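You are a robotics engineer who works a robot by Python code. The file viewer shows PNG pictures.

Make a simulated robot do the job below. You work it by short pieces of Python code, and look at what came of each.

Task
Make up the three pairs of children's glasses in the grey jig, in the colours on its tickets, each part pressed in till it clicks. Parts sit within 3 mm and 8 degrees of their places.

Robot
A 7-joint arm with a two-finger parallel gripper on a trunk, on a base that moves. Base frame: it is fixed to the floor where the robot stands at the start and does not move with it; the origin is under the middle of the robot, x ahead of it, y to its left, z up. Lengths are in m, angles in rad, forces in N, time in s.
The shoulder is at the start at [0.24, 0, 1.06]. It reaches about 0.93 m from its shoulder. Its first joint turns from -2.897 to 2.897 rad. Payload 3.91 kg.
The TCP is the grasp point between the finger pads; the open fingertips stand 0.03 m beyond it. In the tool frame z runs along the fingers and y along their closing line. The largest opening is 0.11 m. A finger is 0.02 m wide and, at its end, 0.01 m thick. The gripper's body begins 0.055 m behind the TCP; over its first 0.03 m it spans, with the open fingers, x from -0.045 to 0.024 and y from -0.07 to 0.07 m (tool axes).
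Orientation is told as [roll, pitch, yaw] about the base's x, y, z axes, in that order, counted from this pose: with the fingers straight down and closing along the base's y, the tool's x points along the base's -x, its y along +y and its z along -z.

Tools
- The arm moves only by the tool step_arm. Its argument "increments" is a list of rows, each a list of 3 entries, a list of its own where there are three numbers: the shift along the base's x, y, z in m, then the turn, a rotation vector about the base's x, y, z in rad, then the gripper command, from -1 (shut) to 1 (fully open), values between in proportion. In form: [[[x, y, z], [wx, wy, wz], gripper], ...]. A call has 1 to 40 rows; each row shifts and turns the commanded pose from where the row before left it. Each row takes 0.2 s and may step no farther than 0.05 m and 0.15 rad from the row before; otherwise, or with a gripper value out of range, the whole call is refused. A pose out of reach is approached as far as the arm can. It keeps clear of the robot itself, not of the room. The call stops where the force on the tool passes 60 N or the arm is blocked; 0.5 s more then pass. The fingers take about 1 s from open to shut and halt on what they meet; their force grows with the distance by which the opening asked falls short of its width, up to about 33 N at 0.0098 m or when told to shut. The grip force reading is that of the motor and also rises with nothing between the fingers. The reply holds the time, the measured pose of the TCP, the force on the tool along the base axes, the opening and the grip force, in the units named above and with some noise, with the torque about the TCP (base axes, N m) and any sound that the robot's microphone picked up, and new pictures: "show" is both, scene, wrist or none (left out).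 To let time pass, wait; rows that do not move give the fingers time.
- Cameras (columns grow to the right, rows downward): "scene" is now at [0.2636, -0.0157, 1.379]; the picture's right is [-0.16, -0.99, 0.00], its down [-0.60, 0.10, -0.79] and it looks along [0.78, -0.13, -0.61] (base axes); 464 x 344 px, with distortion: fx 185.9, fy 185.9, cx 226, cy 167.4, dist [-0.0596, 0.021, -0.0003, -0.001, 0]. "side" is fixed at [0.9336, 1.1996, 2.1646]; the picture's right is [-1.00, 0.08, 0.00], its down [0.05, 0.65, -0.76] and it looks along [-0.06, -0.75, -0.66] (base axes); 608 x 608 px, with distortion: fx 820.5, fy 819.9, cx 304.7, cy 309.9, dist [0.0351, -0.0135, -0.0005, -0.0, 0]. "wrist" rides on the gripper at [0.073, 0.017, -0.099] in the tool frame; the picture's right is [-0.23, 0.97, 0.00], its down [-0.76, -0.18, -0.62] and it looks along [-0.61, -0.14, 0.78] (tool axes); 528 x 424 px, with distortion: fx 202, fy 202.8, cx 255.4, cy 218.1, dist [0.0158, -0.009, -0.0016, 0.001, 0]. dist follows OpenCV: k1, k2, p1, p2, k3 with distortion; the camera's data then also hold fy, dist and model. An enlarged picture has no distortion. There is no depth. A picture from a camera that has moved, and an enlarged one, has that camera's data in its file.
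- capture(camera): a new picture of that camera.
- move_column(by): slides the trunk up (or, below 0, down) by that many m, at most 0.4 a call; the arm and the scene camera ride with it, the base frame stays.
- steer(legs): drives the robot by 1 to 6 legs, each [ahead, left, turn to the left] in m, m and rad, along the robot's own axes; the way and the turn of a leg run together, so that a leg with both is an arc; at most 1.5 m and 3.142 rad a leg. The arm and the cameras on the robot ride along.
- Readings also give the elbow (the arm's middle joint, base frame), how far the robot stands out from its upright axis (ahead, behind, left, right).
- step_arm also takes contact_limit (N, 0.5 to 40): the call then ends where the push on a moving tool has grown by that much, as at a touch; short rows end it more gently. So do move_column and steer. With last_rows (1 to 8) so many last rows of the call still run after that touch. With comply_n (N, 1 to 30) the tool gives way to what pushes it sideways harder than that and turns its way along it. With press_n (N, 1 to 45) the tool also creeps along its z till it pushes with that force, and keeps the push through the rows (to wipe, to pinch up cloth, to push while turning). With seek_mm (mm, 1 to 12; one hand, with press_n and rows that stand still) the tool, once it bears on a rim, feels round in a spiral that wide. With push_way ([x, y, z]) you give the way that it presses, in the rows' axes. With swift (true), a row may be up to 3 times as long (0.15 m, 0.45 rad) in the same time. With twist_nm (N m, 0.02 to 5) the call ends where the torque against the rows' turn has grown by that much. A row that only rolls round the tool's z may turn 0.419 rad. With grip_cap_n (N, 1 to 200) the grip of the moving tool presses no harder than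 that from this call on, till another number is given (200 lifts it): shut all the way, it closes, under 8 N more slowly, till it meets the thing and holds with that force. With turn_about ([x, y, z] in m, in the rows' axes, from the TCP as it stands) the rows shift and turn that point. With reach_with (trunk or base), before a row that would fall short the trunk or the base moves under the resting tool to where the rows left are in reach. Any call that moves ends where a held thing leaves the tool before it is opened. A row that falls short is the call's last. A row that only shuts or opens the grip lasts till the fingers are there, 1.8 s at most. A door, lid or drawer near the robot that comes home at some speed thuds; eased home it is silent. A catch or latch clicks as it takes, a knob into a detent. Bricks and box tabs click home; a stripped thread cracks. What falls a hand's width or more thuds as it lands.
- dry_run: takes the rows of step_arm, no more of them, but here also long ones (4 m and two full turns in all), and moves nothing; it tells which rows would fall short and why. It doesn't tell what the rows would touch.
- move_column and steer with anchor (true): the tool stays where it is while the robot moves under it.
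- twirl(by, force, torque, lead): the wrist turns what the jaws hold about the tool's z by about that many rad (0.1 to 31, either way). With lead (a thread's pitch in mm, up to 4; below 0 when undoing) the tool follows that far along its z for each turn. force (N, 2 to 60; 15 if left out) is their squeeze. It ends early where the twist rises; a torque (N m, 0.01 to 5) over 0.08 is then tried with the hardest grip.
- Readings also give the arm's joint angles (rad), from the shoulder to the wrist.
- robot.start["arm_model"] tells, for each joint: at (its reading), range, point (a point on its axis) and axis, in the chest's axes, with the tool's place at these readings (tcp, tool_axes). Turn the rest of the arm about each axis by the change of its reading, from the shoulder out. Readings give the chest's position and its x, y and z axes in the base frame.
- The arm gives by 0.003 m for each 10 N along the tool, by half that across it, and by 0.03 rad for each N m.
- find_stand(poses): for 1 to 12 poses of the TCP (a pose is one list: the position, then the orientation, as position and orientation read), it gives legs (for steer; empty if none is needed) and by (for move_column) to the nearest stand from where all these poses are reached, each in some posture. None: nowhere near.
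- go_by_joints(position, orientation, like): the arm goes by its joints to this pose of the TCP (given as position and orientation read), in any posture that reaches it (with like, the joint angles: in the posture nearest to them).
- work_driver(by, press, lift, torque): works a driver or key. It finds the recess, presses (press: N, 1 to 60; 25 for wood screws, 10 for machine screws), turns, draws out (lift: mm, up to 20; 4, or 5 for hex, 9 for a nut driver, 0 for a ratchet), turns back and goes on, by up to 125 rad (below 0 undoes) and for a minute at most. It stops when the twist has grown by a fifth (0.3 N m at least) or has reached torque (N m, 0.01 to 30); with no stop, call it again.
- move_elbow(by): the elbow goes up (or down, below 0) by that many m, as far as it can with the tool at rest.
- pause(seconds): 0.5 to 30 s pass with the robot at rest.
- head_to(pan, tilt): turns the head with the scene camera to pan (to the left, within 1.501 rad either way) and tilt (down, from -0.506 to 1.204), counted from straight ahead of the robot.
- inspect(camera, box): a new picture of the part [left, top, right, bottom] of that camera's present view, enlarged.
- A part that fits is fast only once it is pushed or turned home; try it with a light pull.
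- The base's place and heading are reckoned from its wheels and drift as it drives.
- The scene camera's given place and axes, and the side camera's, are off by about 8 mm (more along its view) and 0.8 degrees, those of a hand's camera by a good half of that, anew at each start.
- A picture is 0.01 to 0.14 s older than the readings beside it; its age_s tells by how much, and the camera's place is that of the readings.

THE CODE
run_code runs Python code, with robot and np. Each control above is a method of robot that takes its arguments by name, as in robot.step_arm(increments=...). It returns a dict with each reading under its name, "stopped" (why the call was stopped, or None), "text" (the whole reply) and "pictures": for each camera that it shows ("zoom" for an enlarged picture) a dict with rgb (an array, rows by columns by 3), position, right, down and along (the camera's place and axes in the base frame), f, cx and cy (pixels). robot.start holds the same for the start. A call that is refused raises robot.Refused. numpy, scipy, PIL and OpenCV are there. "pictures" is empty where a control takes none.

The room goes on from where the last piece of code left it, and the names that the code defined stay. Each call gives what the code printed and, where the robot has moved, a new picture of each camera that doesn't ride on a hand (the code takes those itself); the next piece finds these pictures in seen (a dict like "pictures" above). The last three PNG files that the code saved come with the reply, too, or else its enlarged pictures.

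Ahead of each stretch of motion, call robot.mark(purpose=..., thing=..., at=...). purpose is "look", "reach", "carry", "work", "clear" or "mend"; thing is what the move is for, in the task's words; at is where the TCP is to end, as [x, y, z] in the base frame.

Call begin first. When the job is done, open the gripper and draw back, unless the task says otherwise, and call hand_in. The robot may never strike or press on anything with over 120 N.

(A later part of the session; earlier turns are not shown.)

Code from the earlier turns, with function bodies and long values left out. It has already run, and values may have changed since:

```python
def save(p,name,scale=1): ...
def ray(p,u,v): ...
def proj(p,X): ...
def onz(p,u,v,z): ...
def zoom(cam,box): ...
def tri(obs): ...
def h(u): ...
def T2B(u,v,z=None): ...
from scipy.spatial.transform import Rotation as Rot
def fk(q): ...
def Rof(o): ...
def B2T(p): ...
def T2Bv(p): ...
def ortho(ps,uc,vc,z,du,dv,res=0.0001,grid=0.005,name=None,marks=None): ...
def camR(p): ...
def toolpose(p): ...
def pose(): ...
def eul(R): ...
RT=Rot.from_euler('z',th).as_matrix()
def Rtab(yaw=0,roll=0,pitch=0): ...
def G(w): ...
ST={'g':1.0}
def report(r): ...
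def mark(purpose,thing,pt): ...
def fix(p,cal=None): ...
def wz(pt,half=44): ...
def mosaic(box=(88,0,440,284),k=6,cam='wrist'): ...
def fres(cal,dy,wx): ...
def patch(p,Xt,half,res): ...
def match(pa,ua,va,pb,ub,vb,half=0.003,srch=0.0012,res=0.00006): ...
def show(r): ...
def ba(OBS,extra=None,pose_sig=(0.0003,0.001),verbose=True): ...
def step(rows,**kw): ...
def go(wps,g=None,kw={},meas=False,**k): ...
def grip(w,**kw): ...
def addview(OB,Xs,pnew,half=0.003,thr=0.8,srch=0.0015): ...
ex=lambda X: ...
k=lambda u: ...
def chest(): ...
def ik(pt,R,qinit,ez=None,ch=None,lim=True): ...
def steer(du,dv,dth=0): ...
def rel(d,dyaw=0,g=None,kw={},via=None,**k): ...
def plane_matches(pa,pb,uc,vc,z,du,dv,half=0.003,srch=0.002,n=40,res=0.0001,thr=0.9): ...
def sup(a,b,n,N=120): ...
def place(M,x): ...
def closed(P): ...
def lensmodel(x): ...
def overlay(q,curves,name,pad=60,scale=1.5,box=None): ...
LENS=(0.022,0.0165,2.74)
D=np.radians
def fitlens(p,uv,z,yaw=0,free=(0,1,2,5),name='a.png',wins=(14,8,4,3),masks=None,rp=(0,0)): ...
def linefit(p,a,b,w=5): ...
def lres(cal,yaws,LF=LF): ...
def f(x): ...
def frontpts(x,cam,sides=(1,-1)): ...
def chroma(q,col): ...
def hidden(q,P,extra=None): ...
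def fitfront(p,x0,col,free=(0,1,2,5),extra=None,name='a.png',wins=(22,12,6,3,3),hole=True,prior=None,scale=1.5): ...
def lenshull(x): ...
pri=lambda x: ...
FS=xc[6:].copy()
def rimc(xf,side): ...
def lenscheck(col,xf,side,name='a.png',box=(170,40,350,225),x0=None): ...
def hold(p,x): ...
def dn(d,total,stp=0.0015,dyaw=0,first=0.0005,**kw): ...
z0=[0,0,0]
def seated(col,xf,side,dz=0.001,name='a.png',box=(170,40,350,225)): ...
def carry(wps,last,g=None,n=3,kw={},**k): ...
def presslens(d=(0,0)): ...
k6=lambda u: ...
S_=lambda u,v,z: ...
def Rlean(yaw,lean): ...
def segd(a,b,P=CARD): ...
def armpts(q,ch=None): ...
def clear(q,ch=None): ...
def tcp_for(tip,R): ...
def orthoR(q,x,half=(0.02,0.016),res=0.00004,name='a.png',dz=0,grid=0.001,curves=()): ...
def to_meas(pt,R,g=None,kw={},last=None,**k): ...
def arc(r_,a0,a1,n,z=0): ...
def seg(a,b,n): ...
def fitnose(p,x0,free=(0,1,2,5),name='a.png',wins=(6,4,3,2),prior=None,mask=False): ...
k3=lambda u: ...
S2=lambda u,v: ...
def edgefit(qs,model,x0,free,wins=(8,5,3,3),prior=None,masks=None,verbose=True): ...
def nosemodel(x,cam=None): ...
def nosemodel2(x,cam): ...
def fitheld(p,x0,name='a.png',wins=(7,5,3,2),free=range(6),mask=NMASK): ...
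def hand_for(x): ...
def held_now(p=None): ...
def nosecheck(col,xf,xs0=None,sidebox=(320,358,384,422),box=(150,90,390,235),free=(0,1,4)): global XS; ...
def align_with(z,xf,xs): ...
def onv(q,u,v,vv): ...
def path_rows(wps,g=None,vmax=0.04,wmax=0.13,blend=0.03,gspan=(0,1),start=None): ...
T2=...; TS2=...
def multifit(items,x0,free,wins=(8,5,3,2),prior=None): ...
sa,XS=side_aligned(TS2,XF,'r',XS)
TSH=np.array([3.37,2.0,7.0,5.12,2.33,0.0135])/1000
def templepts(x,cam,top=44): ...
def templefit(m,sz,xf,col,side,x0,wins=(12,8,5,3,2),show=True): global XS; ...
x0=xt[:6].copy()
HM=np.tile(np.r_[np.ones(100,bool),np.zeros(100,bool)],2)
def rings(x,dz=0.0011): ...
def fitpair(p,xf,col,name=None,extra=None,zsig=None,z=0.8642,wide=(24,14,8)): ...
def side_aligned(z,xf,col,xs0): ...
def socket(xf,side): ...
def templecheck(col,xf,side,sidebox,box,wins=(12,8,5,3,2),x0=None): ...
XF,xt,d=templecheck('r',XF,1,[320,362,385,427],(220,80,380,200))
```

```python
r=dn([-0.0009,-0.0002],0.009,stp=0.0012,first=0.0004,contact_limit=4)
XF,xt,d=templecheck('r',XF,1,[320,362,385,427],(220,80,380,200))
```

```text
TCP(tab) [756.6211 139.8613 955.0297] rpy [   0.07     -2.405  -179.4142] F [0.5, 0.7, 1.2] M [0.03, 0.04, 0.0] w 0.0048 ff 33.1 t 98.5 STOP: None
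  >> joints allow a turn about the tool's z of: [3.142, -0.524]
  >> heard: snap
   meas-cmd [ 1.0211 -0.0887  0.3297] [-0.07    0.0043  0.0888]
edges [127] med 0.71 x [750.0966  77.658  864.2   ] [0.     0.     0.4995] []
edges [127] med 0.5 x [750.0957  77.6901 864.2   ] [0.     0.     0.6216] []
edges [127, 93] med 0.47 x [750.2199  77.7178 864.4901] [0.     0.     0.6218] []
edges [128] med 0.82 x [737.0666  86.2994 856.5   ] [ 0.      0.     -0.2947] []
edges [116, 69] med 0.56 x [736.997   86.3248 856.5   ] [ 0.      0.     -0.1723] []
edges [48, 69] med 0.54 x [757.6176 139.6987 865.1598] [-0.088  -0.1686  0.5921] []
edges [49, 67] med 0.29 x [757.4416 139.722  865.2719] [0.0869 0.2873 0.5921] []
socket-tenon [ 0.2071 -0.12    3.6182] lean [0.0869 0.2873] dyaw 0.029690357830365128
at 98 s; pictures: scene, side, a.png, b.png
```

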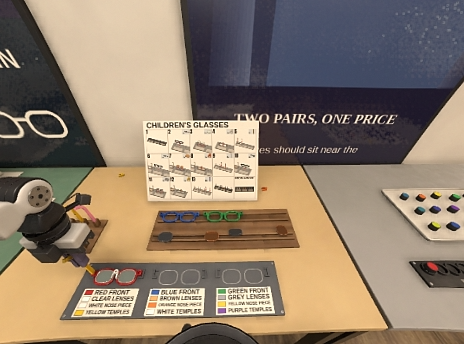

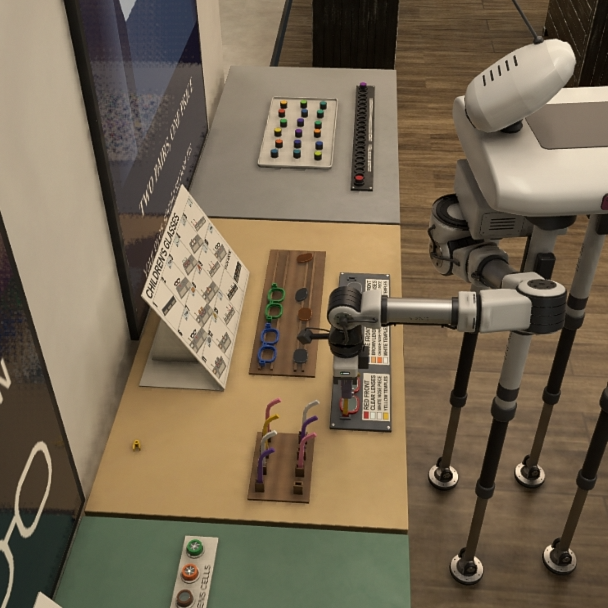

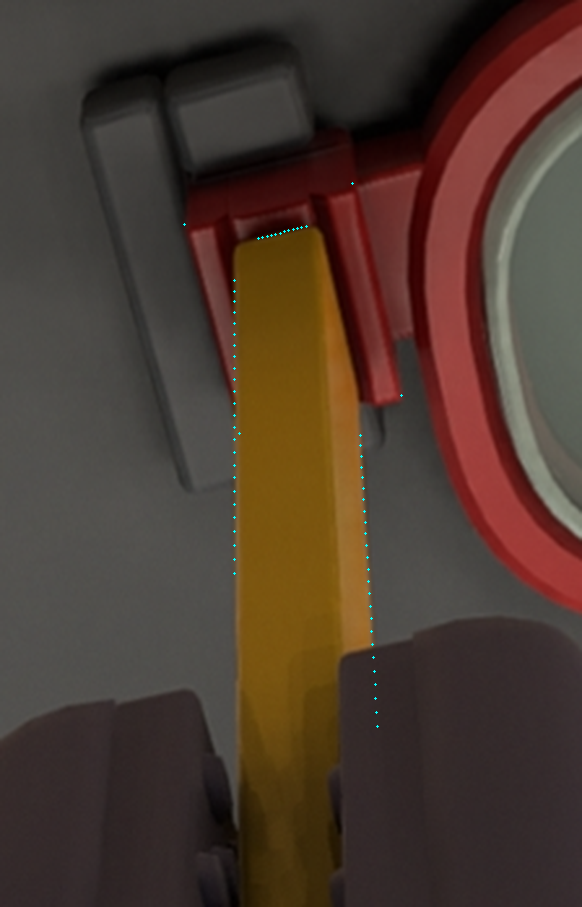

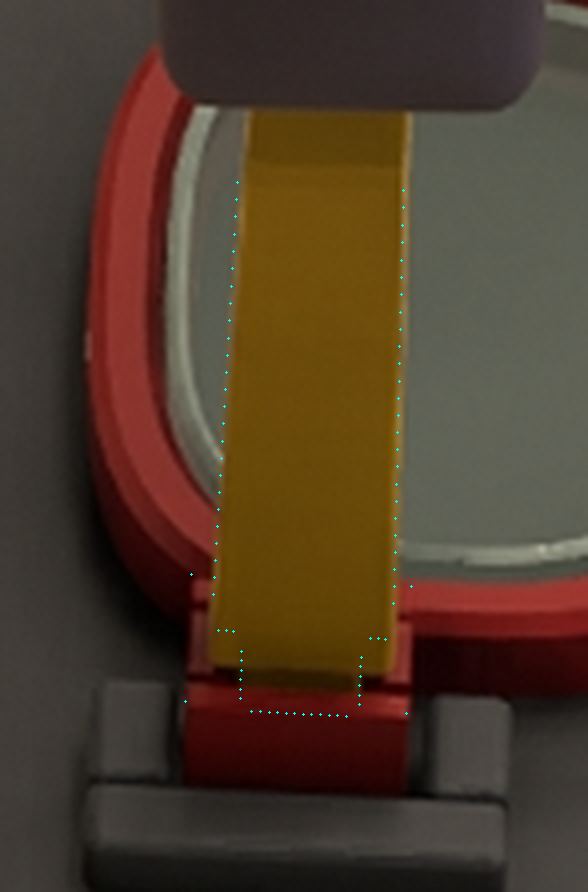

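```python
r=dn([0,0],0.008,stp=0.0016,first=0.0015,contact_limit=10)
save(zoom('side',[330,395,365,425]),'b.png',1.5)
```

```text
TCP(tab) [756.5793 139.6763 955.0115] rpy [   0.063    -2.3899 -179.4253] F [0.3, 1.1, 0.3] M [-0.02, 0.05, 0.03] w 0.0048 ff 33.0 t 99.8 STOP: stopped in row 4: the force on the tool changed by as much as was asked; the commanded pose now lies on the row's line, as far along as the tool got
  >> joints allow a turn about the tool's z of: [3.142, -0.698]
  >> stopped in row 4: the force on the tool changed by as much as was asked; the commanded pose now lies on the row's line, as far along as the tool got
   meas-cmd [0. 0. 0.] [0. 0. 0.]
at 100 s; pictures: scene, side, b.png
```

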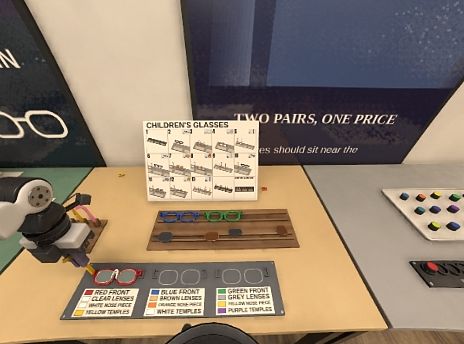

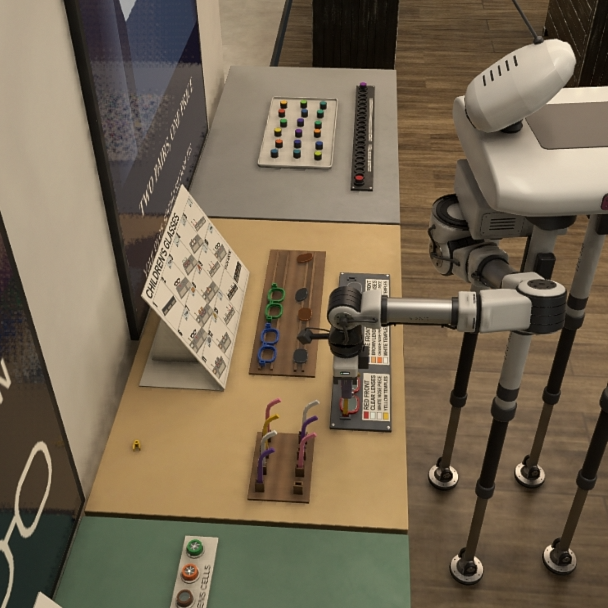

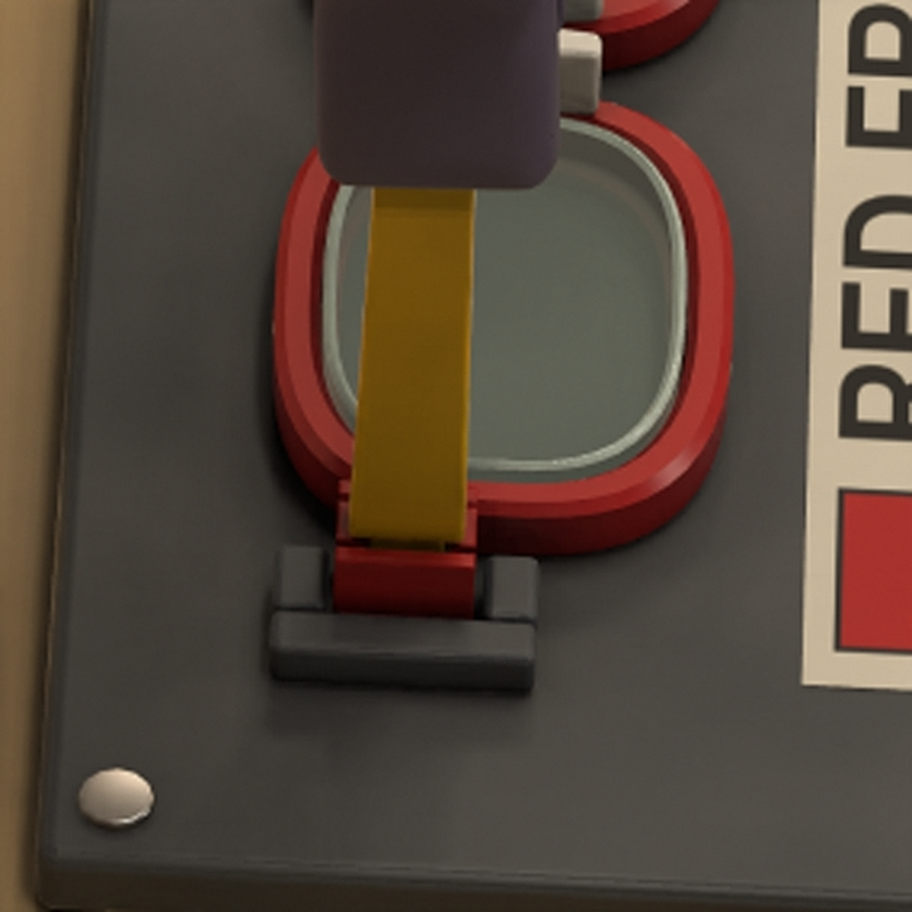

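```python
LINT=ST['lin']=(toolpose(T2)[1].T@(T2Bv([0.75625,0.13998,0.88258])-toolpose(T2)[0]),toolpose(T2)[1].T@RT@Rot.from_euler('xyz',D([-0.07,-0.21,0.55])).as_matrix());print(LINT[0]*1000)
mark('clear','yellow temple',[0.757,0.14,1.04])
r=grip(0.02)
mark('reach','yellow temple',[0.912,0.2585,0.95])
p=B2T(ST['cmd'][0])
r=go([(p+[0.002,0,0.095],None),([0.895,0.245,1.052],Rtab(D(180.5))),([0.911,0.2583,1.035],None)],blend=0.015,g=G(0.022))
m=mosaic((210,90,310,230));save(m,'a.png',1.3);T3=m
```

```text
[ 4.8656  0.0892 92.071 ]
TCP(tab) [756.4614 139.5098 954.5294] rpy [   0.0934   -2.41   -179.4252] F [0.4, 1.1, 0.1] M [-0.02, -0.02, 0.0] w 0.0195 ff 0.1 t 100.5 STOP: None
  >> mean force: [-0.2, 0.2, 0.53]
  >> joints allow a turn about the tool's z of: [3.142, -0.698]
   meas-cmd [-0.1179 -0.1665 -0.4821] [-0.0306  0.0197  0.0013]
TCP(tab) [ 912.1691  259.2003 1036.4158] rpy [  -0.1471   -0.4462 -179.4215] F [-0.4, 0.4, -0.1] M [0.03, -0.01, 0.02] w 0.0213 ff 0.0 t 102.9 STOP: None
  >> joints allow a turn about the tool's z of: [2.793, -2.094]
   meas-cmd [1.1691 0.9003 1.4158] [0.1429 0.4476 0.0779]
at 103 s; pictures: scene, side, a.png
```

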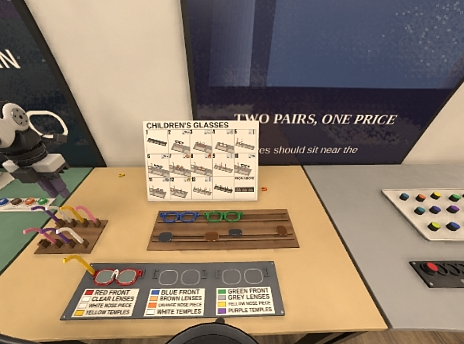

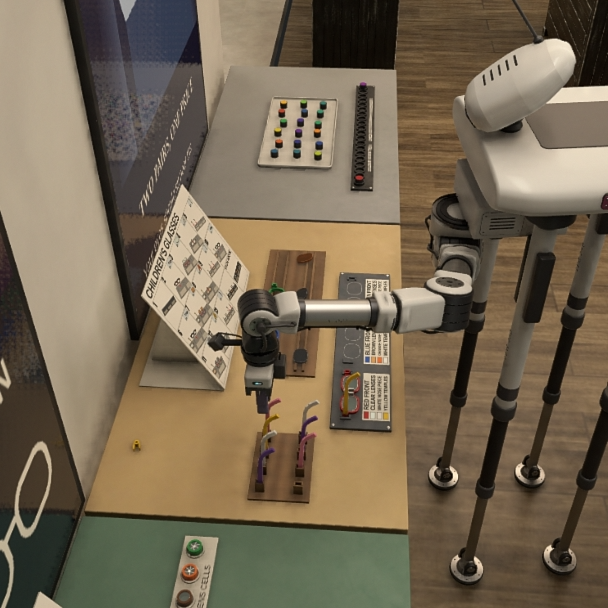

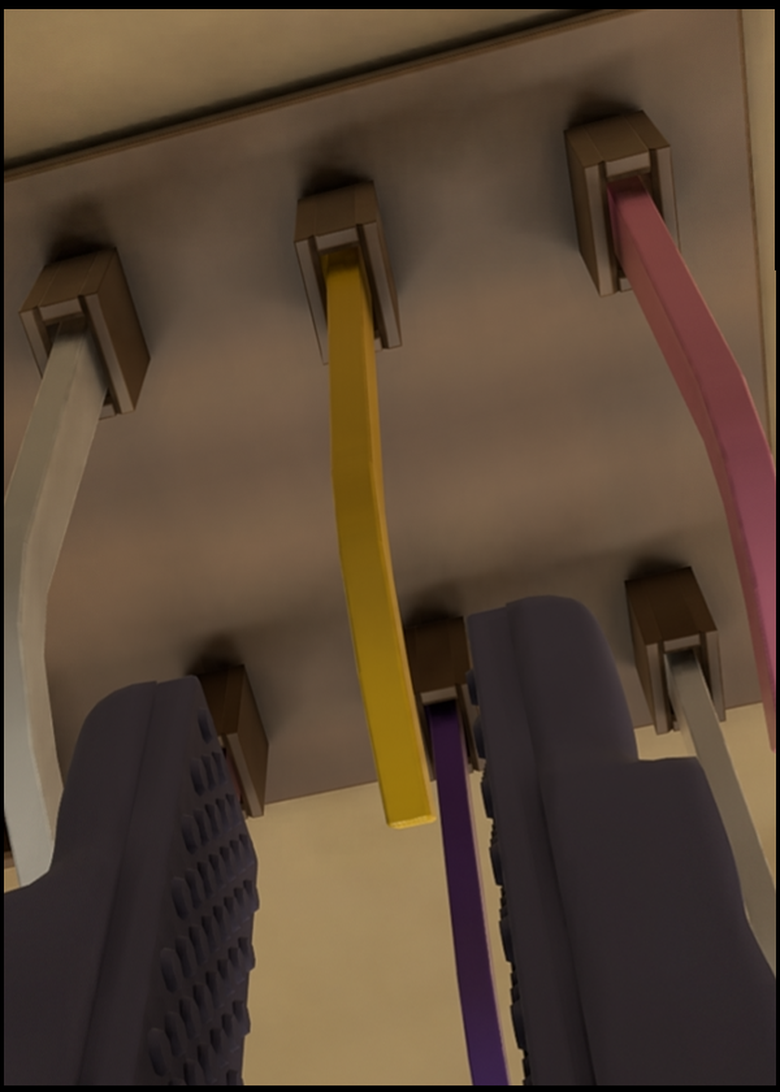

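```python
def holder(m,a,b,hk,s=1.3):
    q=fix(m);f_=lambda uv,z:B2T(onz(q,(uv[0]+.5)/s-.5,(uv[1]+.5)/s-.5,z))
    c=(f_(a,0.8845)+f_(b,0.8845))/2-[0.0087,0,0];k_=f_(hk,0.988);print('holder',c*1000,'width',np.linalg.norm(f_(a,0.8845)-f_(b,0.8845))*1000,'hook',k_*1000);return c,k_
c,hk=holder(T3,(295,241),(380,221),(410,821))
tg=[c[0]-0.004,(c[1]+hk[1])/2,0.95]
mark('reach','yellow temple',tg)
r=to_meas(tg,Rtab(D(180.5)),g=G(0.018),last=[0,0,-0.008],vmax=0.03)
m=mosaic((210,90,310,230));save(m,'a.png',1.3)
```

```text
holder [916.6785 258.266  884.5   ] width 12.35566581375013 hook [891.6823 258.0257 988.    ]
TCP(tab) [912.4903 258.0714 947.6619] rpy [  -0.1321    0.0611 -179.4048] F [0.0, 0.1, -0.4] M [0.01, 0.0, -0.03] w 0.0174 ff 0.0 t 104.8 STOP: None
  >> joints allow a turn about the tool's z of: [2.793, -3.142]
   meas-cmd [ 0.9809  0.8259 -0.9223] [0.2752 0.3878 0.1738]
at 105 s; pictures: scene, side, a.png
```

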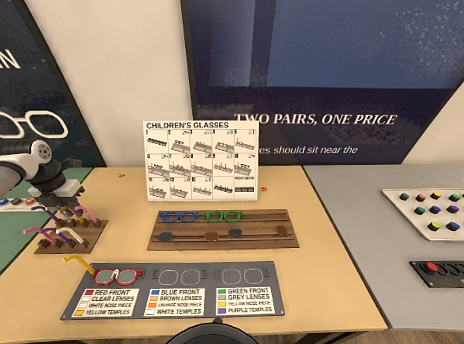

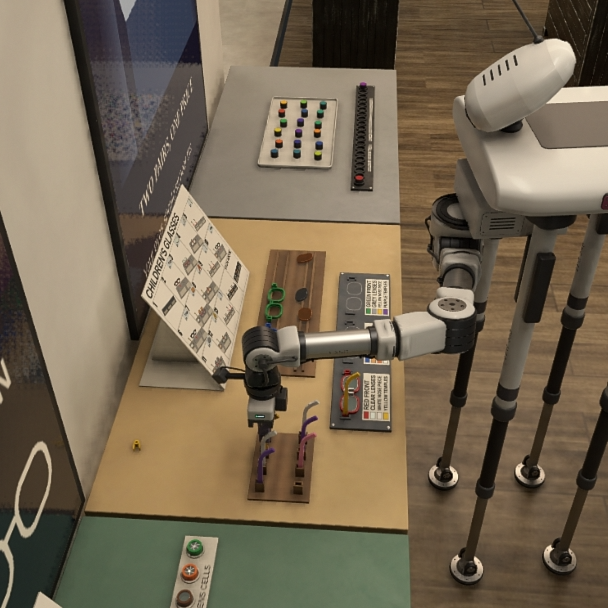

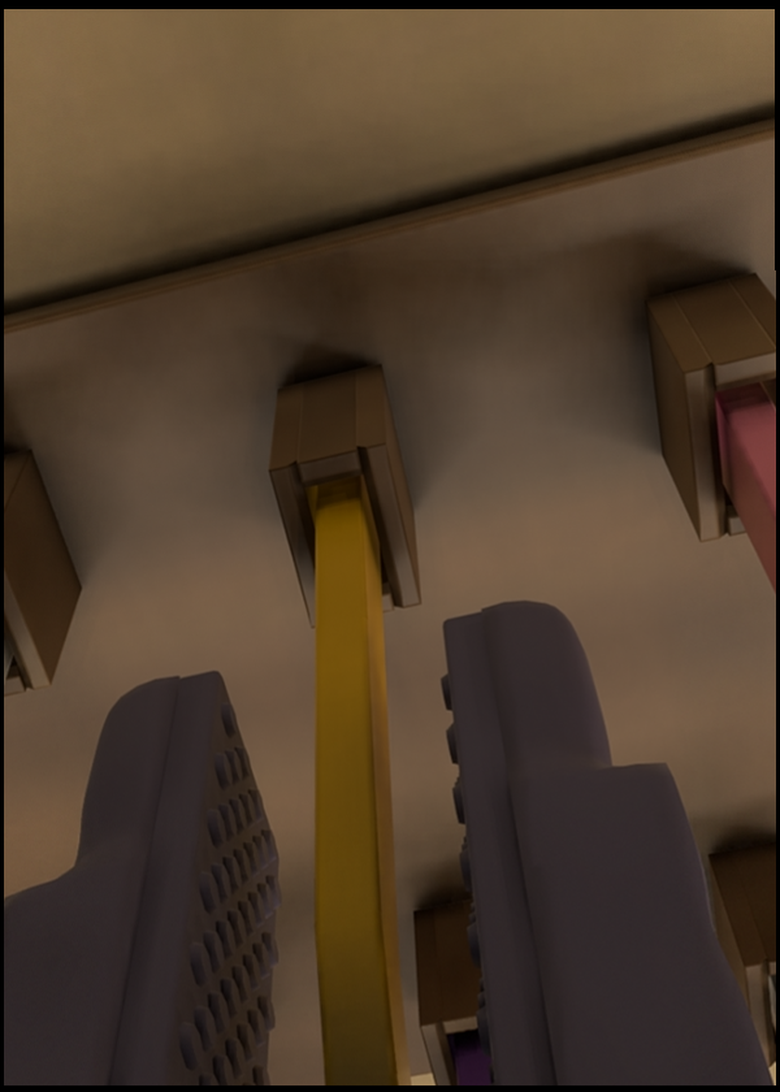

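```python
def pulltemple():
    grip(0,grip_cap_n=30)
    t,R=pose();ST['lin']=(LINT[0]+[0,0,t[2]-0.9497],LINT[1])
    return step([[[0,0,0.005],z0,-1]]*6,contact_limit=8)
mark('carry','yellow temple',[0.7545,0.016,0.953])
r=pulltemple()
if not r['stopped']:
    tp,Rp=hand_for(np.r_[socket(XF,-1)+[-0.001,-0.0003,0.0065],0,0,XF[5]]);p=B2T(ST['cmd'][0]);print(tp)
    r=carry([([p[0],p[1],1.105],None),([0.865,0.16,1.10],Rp),(tp+[0.003,0.005,0.035],None),(tp+[0,0,0.008],None)],[0,0,-0.008],blend=0.02);print(r['joint angles'])
    T4=mosaic((110,100,320,230));save(T4,'a.png',1.2);TS4=zoom('side',[320,345,395,420]);save(TS4,'b.png',2)
```

```text
TCP(tab) [912.3808 259.0008 948.1624] rpy [   0.241     0.0523 -179.4641] F [0.0, -0.2, 0.1] M [0.0, 0.0, 0.0] w 0.0043 ff 32.7 t 105.8 STOP: None
  >> mean force: [0.04, 0.07, 0.26]
  >> joints allow a turn about the tool's z of: [2.793, -3.142]
   meas-cmd [ 0.8714  1.7553 -0.4219] [-0.0978  0.3934  0.1129]
TCP(tab) [910.4598 258.5912 978.3859] rpy [   0.3216   -0.063  -179.3688] F [-0.4, 1.1, -0.3] M [0.02, 0.0, 0.0] w 0.0043 ff 32.8 t 107.4 STOP: None
  >> joints allow a turn about the tool's z of: [2.793, -3.142]
   meas-cmd [-1.0496  1.3457 -0.1983] [-0.1798  0.5078  0.208 ]
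[0.7573 0.0158 0.9661]
TCP(tab) [757.1864  16.5122 965.2292] rpy [   0.1963   -2.8757 -179.5458] F [-0.1, -0.3, 0.6] M [0.03, -0.01, 0.01] w 0.0043 ff 33.1 t 111.1 STOP: None
  >> joints allow a turn about the tool's z of: [3.491, -0.524]
   meas-cmd [-0.1321  0.6892 -0.8224] [-0.1781  0.2214 -0.1553]
[-1.813, 1.847, 1.325, 2.344, 1.182, 1.592, -0.412]
at 111 s; pictures: scene, side, a.png, b.png
```

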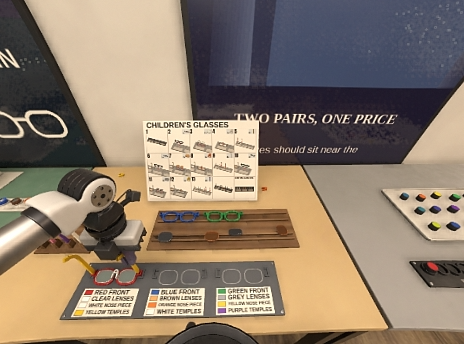

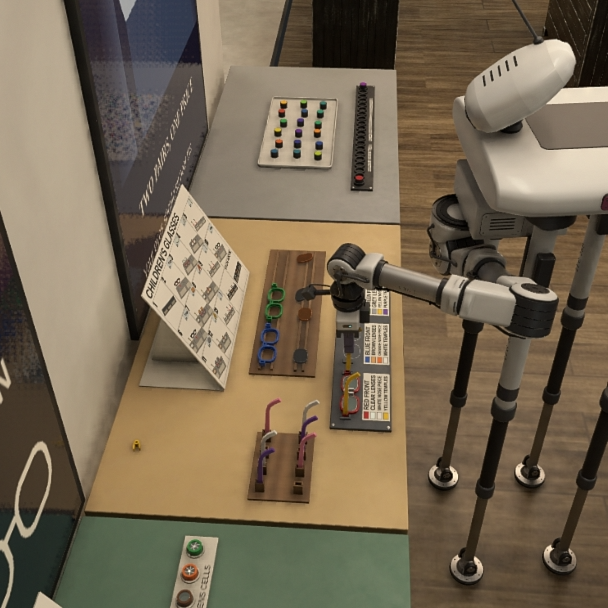

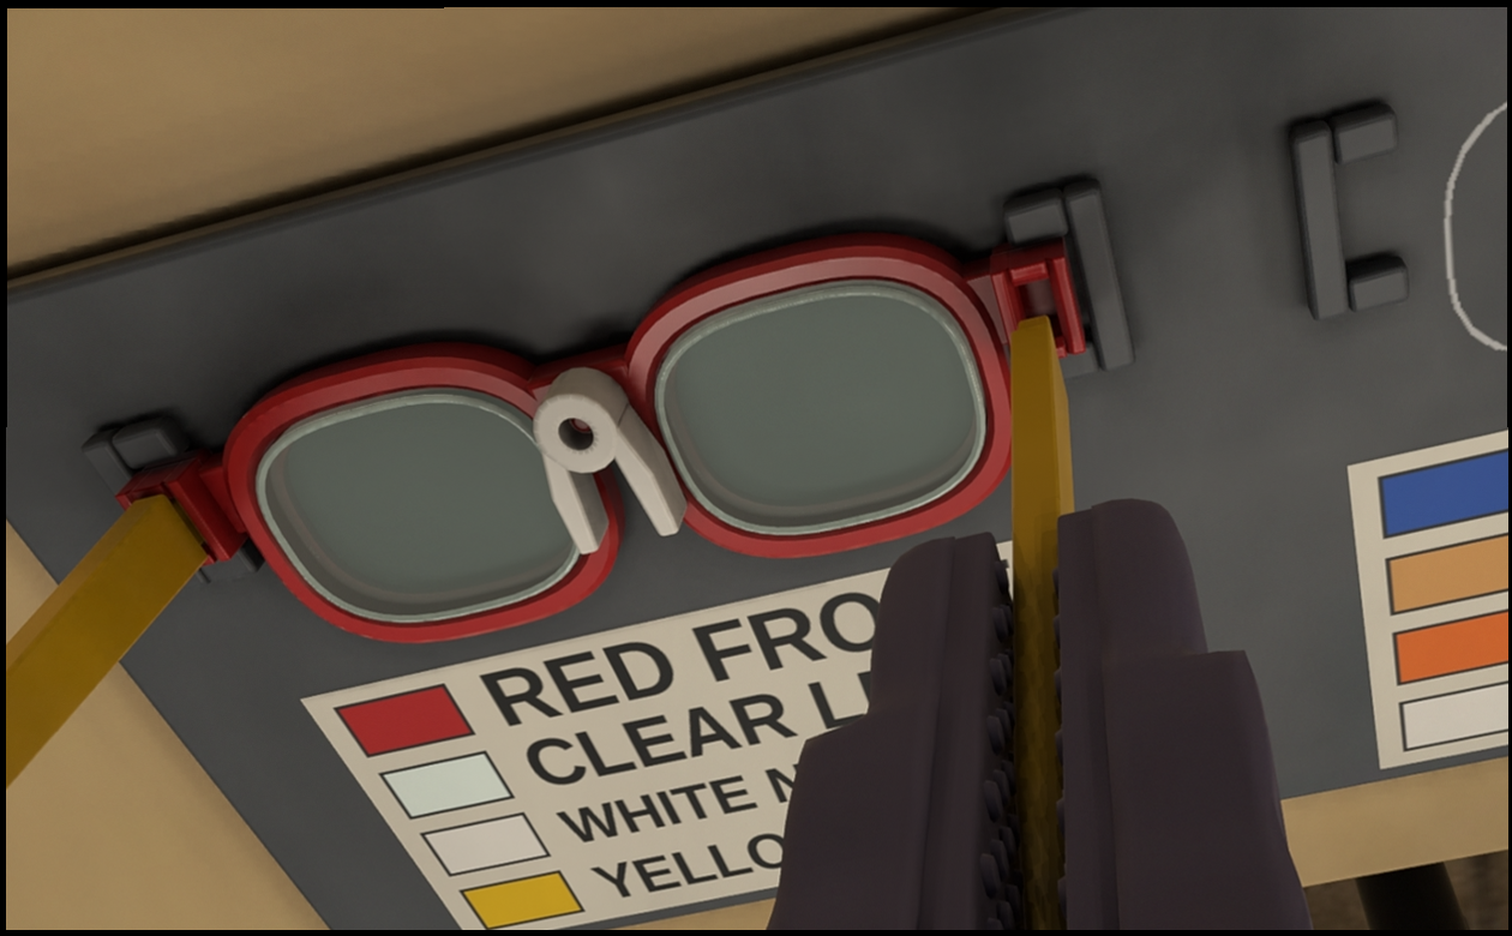

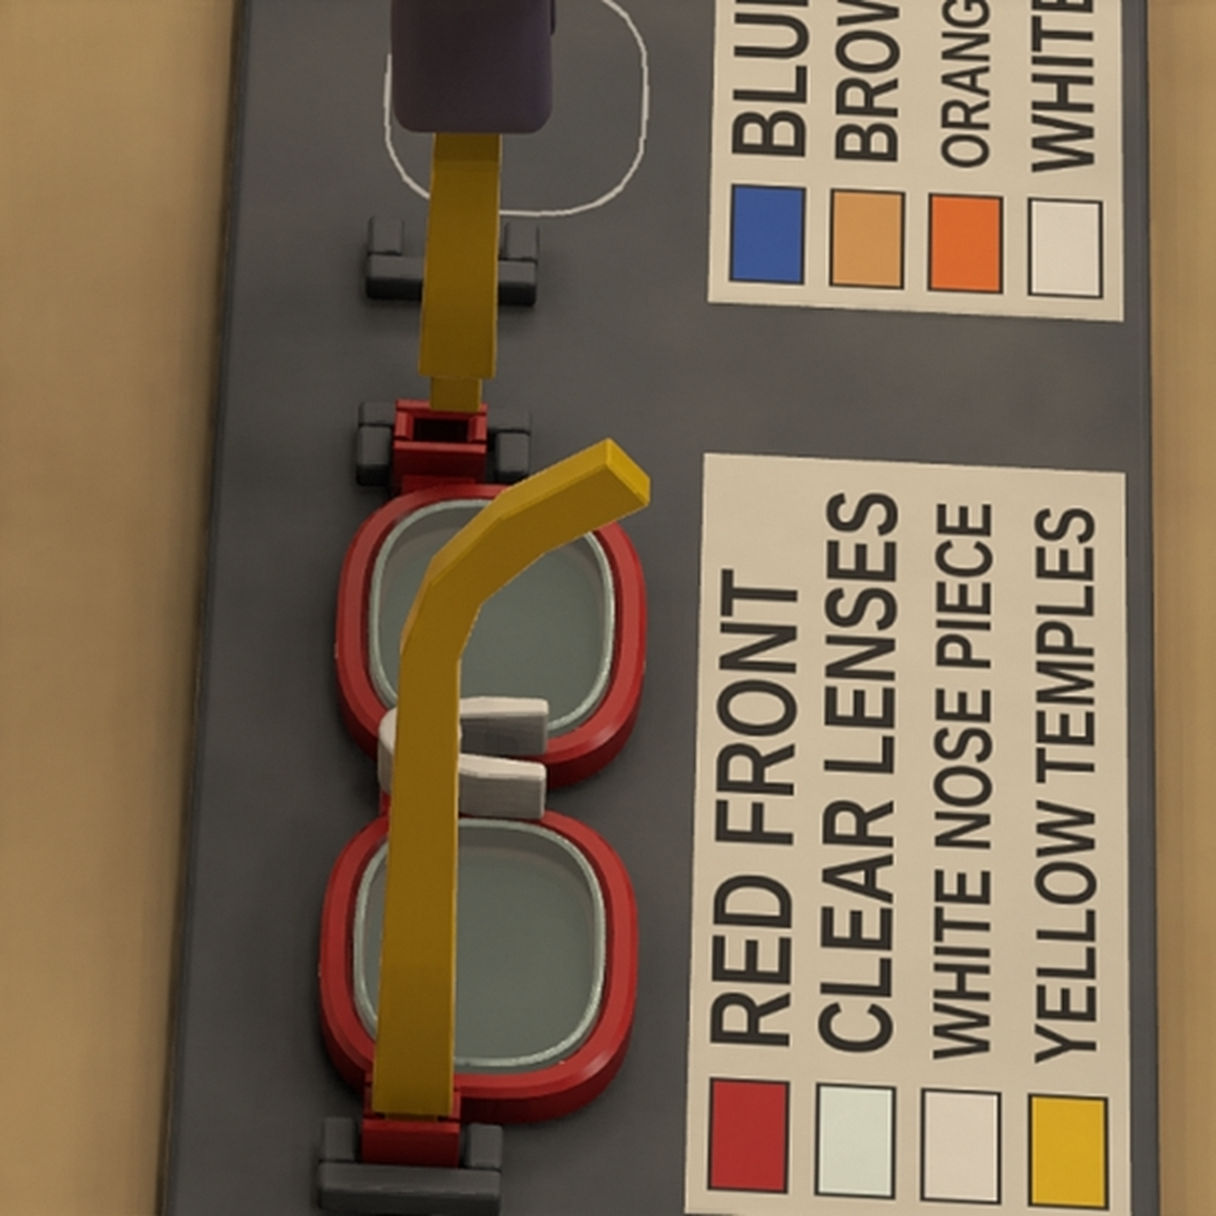

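```python
import inspect as _i
print(pose())
```

```text
(array([ 0.7516, -0.093 ,  0.9652]), array([[ 0.9894, -0.1363, -0.0502],
       [-0.1363, -0.9907,  0.0035],
       [-0.0502,  0.0034, -0.9987]]))
at 111 s; pictures: none, as the robot has not moved
```

```python
T4['w']=0.0043
XF,xt,d=templefit(T4,TS4,XF,'r',-1,held_now(T4))
print(XF*1000, xt)
```

```text
edges [139] med 0.61 x [750.0964  77.6283 864.2   ] [0.     0.     0.6218] []
edges [136] med 0.52 x [750.0988  77.5838 864.2   ] [0.     0.     0.6892] []
edges [132, 102] med 0.48 x [750.1745  77.4453 864.3598] [0.     0.     0.6843] []
edges [148] med 0.99 x [737.0609  86.2264 856.5   ] [ 0.      0.     -0.1723] []
edges [140, 101] med 0.51 x [737.0136  86.3406 856.5   ] [0.     0.     0.0392] []
edges [51, 80] med 0.73 x [757.0876  16.1326 874.0255] [-0.1759  0.2231  0.4662] []
edges [47, 80] med 0.24 x [757.2889  16.0001 874.5785] [-0.3319 -0.3599  0.4662] []
socket-tenon [ 1.723  -0.2537 -5.8188] lean [-0.3319 -0.3599] dyaw 0.218083960184712
[750.1745  77.4453 864.3598   0.       0.      11.9431] [ 0.7573  0.016   0.8746 -0.0058 -0.0063  0.0081]
at 111 s; pictures: a.png, b.png
```

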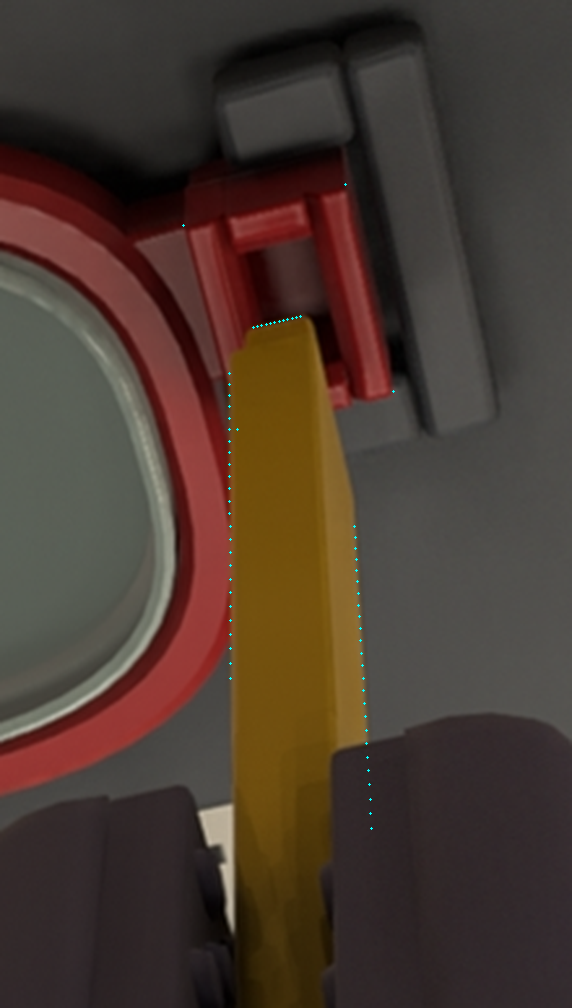

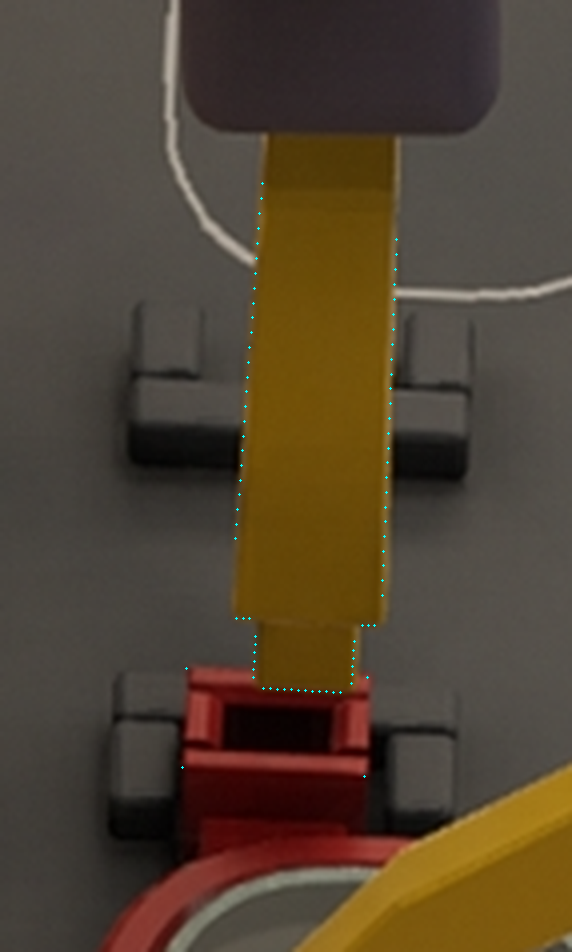

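```python
mark('carry','yellow temple',B2T(pose()[0])+d+[0,0,-0.006])
dn([d[0],d[1]],0.0038,stp=0.0012,first=0.0008)
XF,xt,d=templecheck('r',XF,-1,[320,345,395,420],(110,100,320,230),wins=(8,5,4,3,2))
```

```text
TCP(tab) [758.7204  16.7201 962.023 ] rpy [   0.1032   -2.9246 -179.5564] F [0.6, -0.1, -0.2] M [0.05, -0.01, 0.01] w 0.0043 ff 33.1 t 112.3 STOP: None
  >> joints allow a turn about the tool's z of: [3.491, -0.698]
   meas-cmd [-0.3212  1.1507 -0.2285] [-0.0855  0.2712 -0.1704]
edges [136] med 1.09 x [749.7872  78.5481 864.2   ] [0.     0.     0.6843] []
edges [133] med 0.92 x [749.79    78.5481 864.2   ] [0.     0.     0.8269] []
edges [126, 99] med 0.46 x [750.1639  77.8881 865.2262] [0.     0.     0.6778] []
edges [146] med 0.9 x [737.0406  86.1823 856.5   ] [0.     0.     0.0392] []
edges [138, 102] med 0.52 x [737.0069  86.3349 856.5   ] [0.     0.     0.0388] []
edges [51, 63] med 0.38 x [758.8004  16.3584 871.5521] [-0.2389 -0.311   0.4503] []
edges [50, 74] med 0.33 x [758.7918  16.4179 871.5839] [-0.0338 -0.2865  0.4503] []
socket-tenon [ 0.2027 -0.2296 -1.9577] lean [-0.0338 -0.2865] dyaw 0.22748988371002163
at 112 s; pictures: scene, side, a.png, b.png
```

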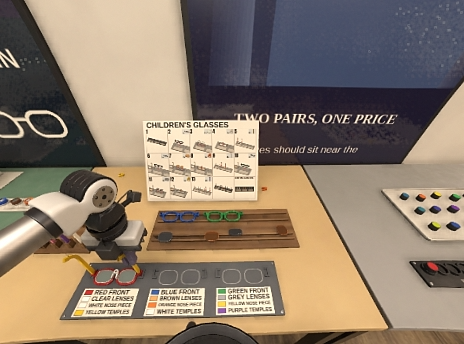

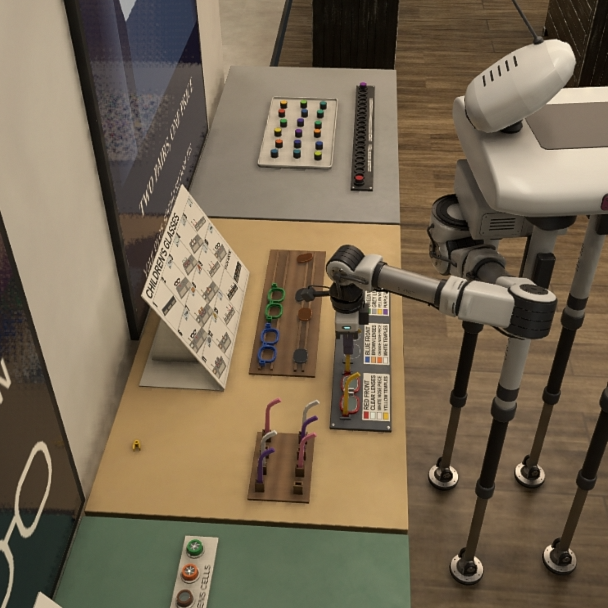

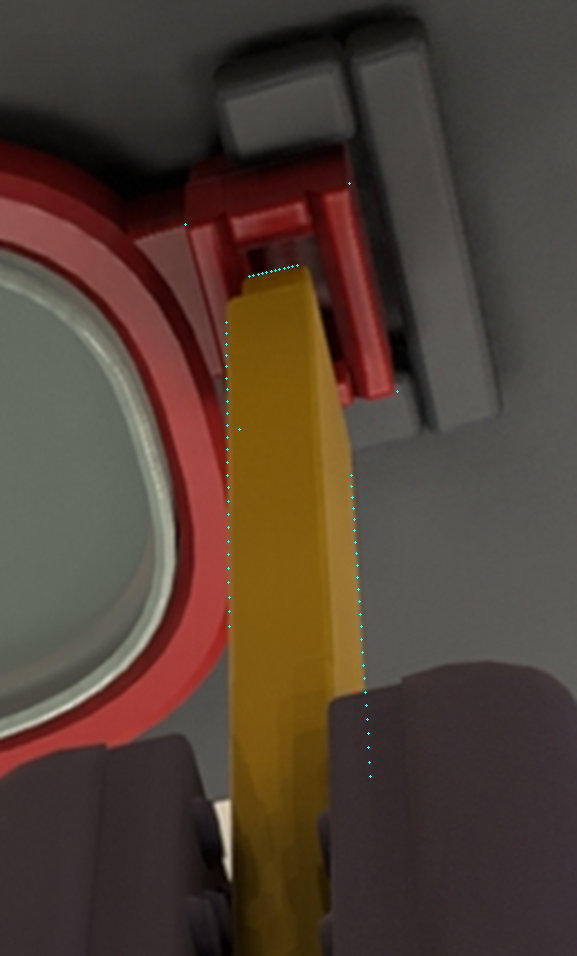

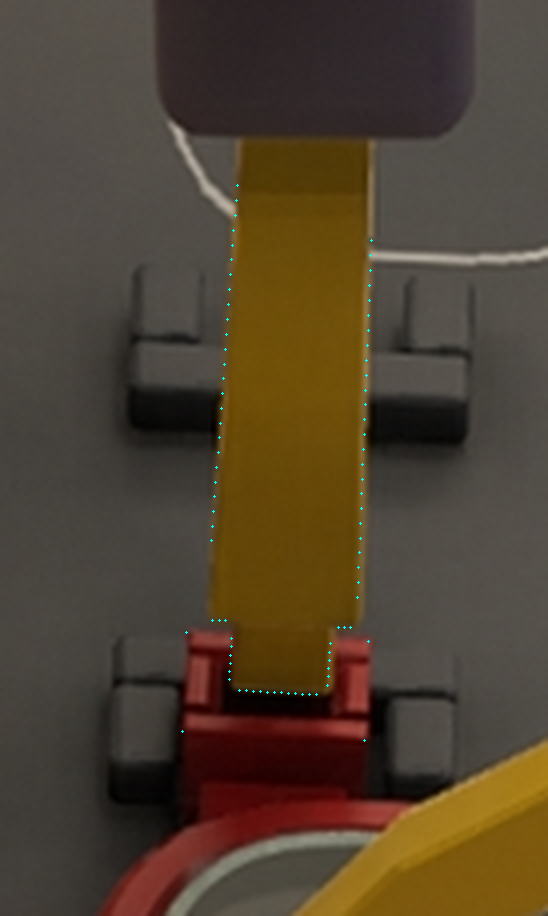

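```python
mark('work','yellow temple',B2T(pose()[0])+[0,0,-0.008])
r=dn([0.0002,-0.0002],0.0105,stp=.0012,first=.0004,contact_limit=8)
print(r['text'][:900])
save(zoom('side',[320,345,395,420]),'b.png',1.5)
```

```text
TCP(tab) [759.342   16.4162 954.3773] rpy [   0.072    -2.9578 -179.5936] F [-0.4, -0.5, 5.9] M [0.06, 0.07, 0.0] w 0.0043 ff 32.2 t 114.5 STOP: None
  >> joints allow a turn about the tool's z of: [3.491, -0.698]
  >> heard: snap
   meas-cmd [0.1004 1.0468 2.6258] [-0.0545  0.3046 -0.209 ]
t: 114.5
position: [0.7541, -0.0944, 0.9556]
orientation: [0.001, -0.05, 3.001]
wrist_force: [-0.4, -0.5, 5.9]
moment: [0.06, 0.07, 0.0]
grip_width: 0.0043
finger_force: 32.2
joint angles: [-1.803, 1.838, 1.358, 2.351, 1.211, 1.576, -0.421]
elbow: [0.4412, 0.0689, 1.1617]
joints allow a turn about the tool's z of: [3.491, -0.698]
trunk travel left (down, up): [-0.576, 0.107]
robot x, y, heading: [0.2519, -0.2774, 0.01]
stands out: [0.608, 0.34, 0.419, 0.34]
chest position: [0.3905, -0.2767, 1.0599]
chest axes: [[1.0, 0.0095, 0.0004], [-0.0095, 1.0, 0.0002], [-0.0004, -0.0002, 1.0]]
head pan, tilt: [-0.166, 0.656]
heard: snap
at 115 s; pictures: scene, side, b.png
```

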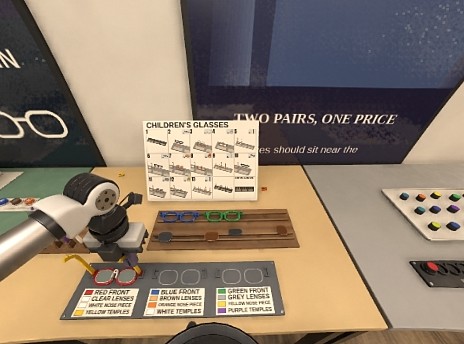

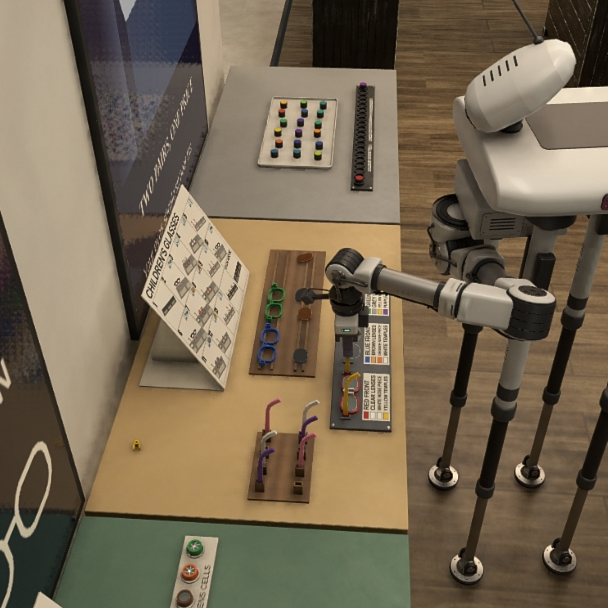

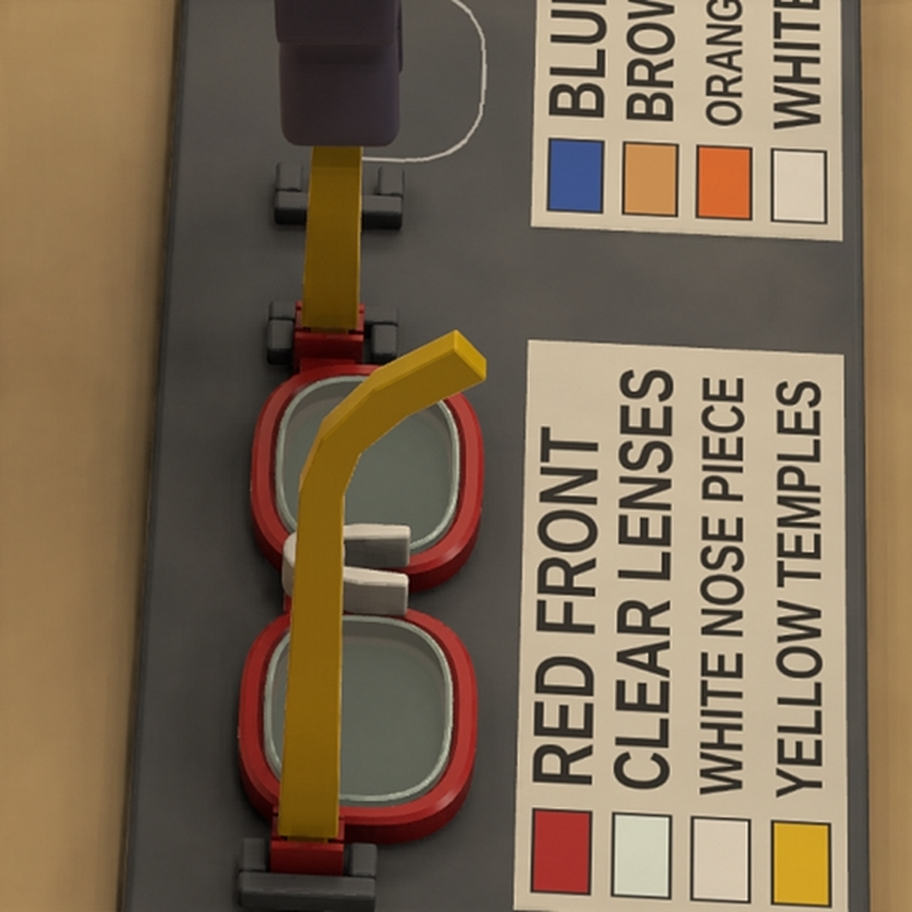

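```python
save(zoom('side',[245,245,335,335]),'a.png',1.5)
save(zoom('side',[245,305,335,395]),'b.png',1.5)
save(zoom('scene',[140,185,310,270]),'c.png',2.5)
```

```text
at 115 s; pictures: a.png, b.png, c.png
```

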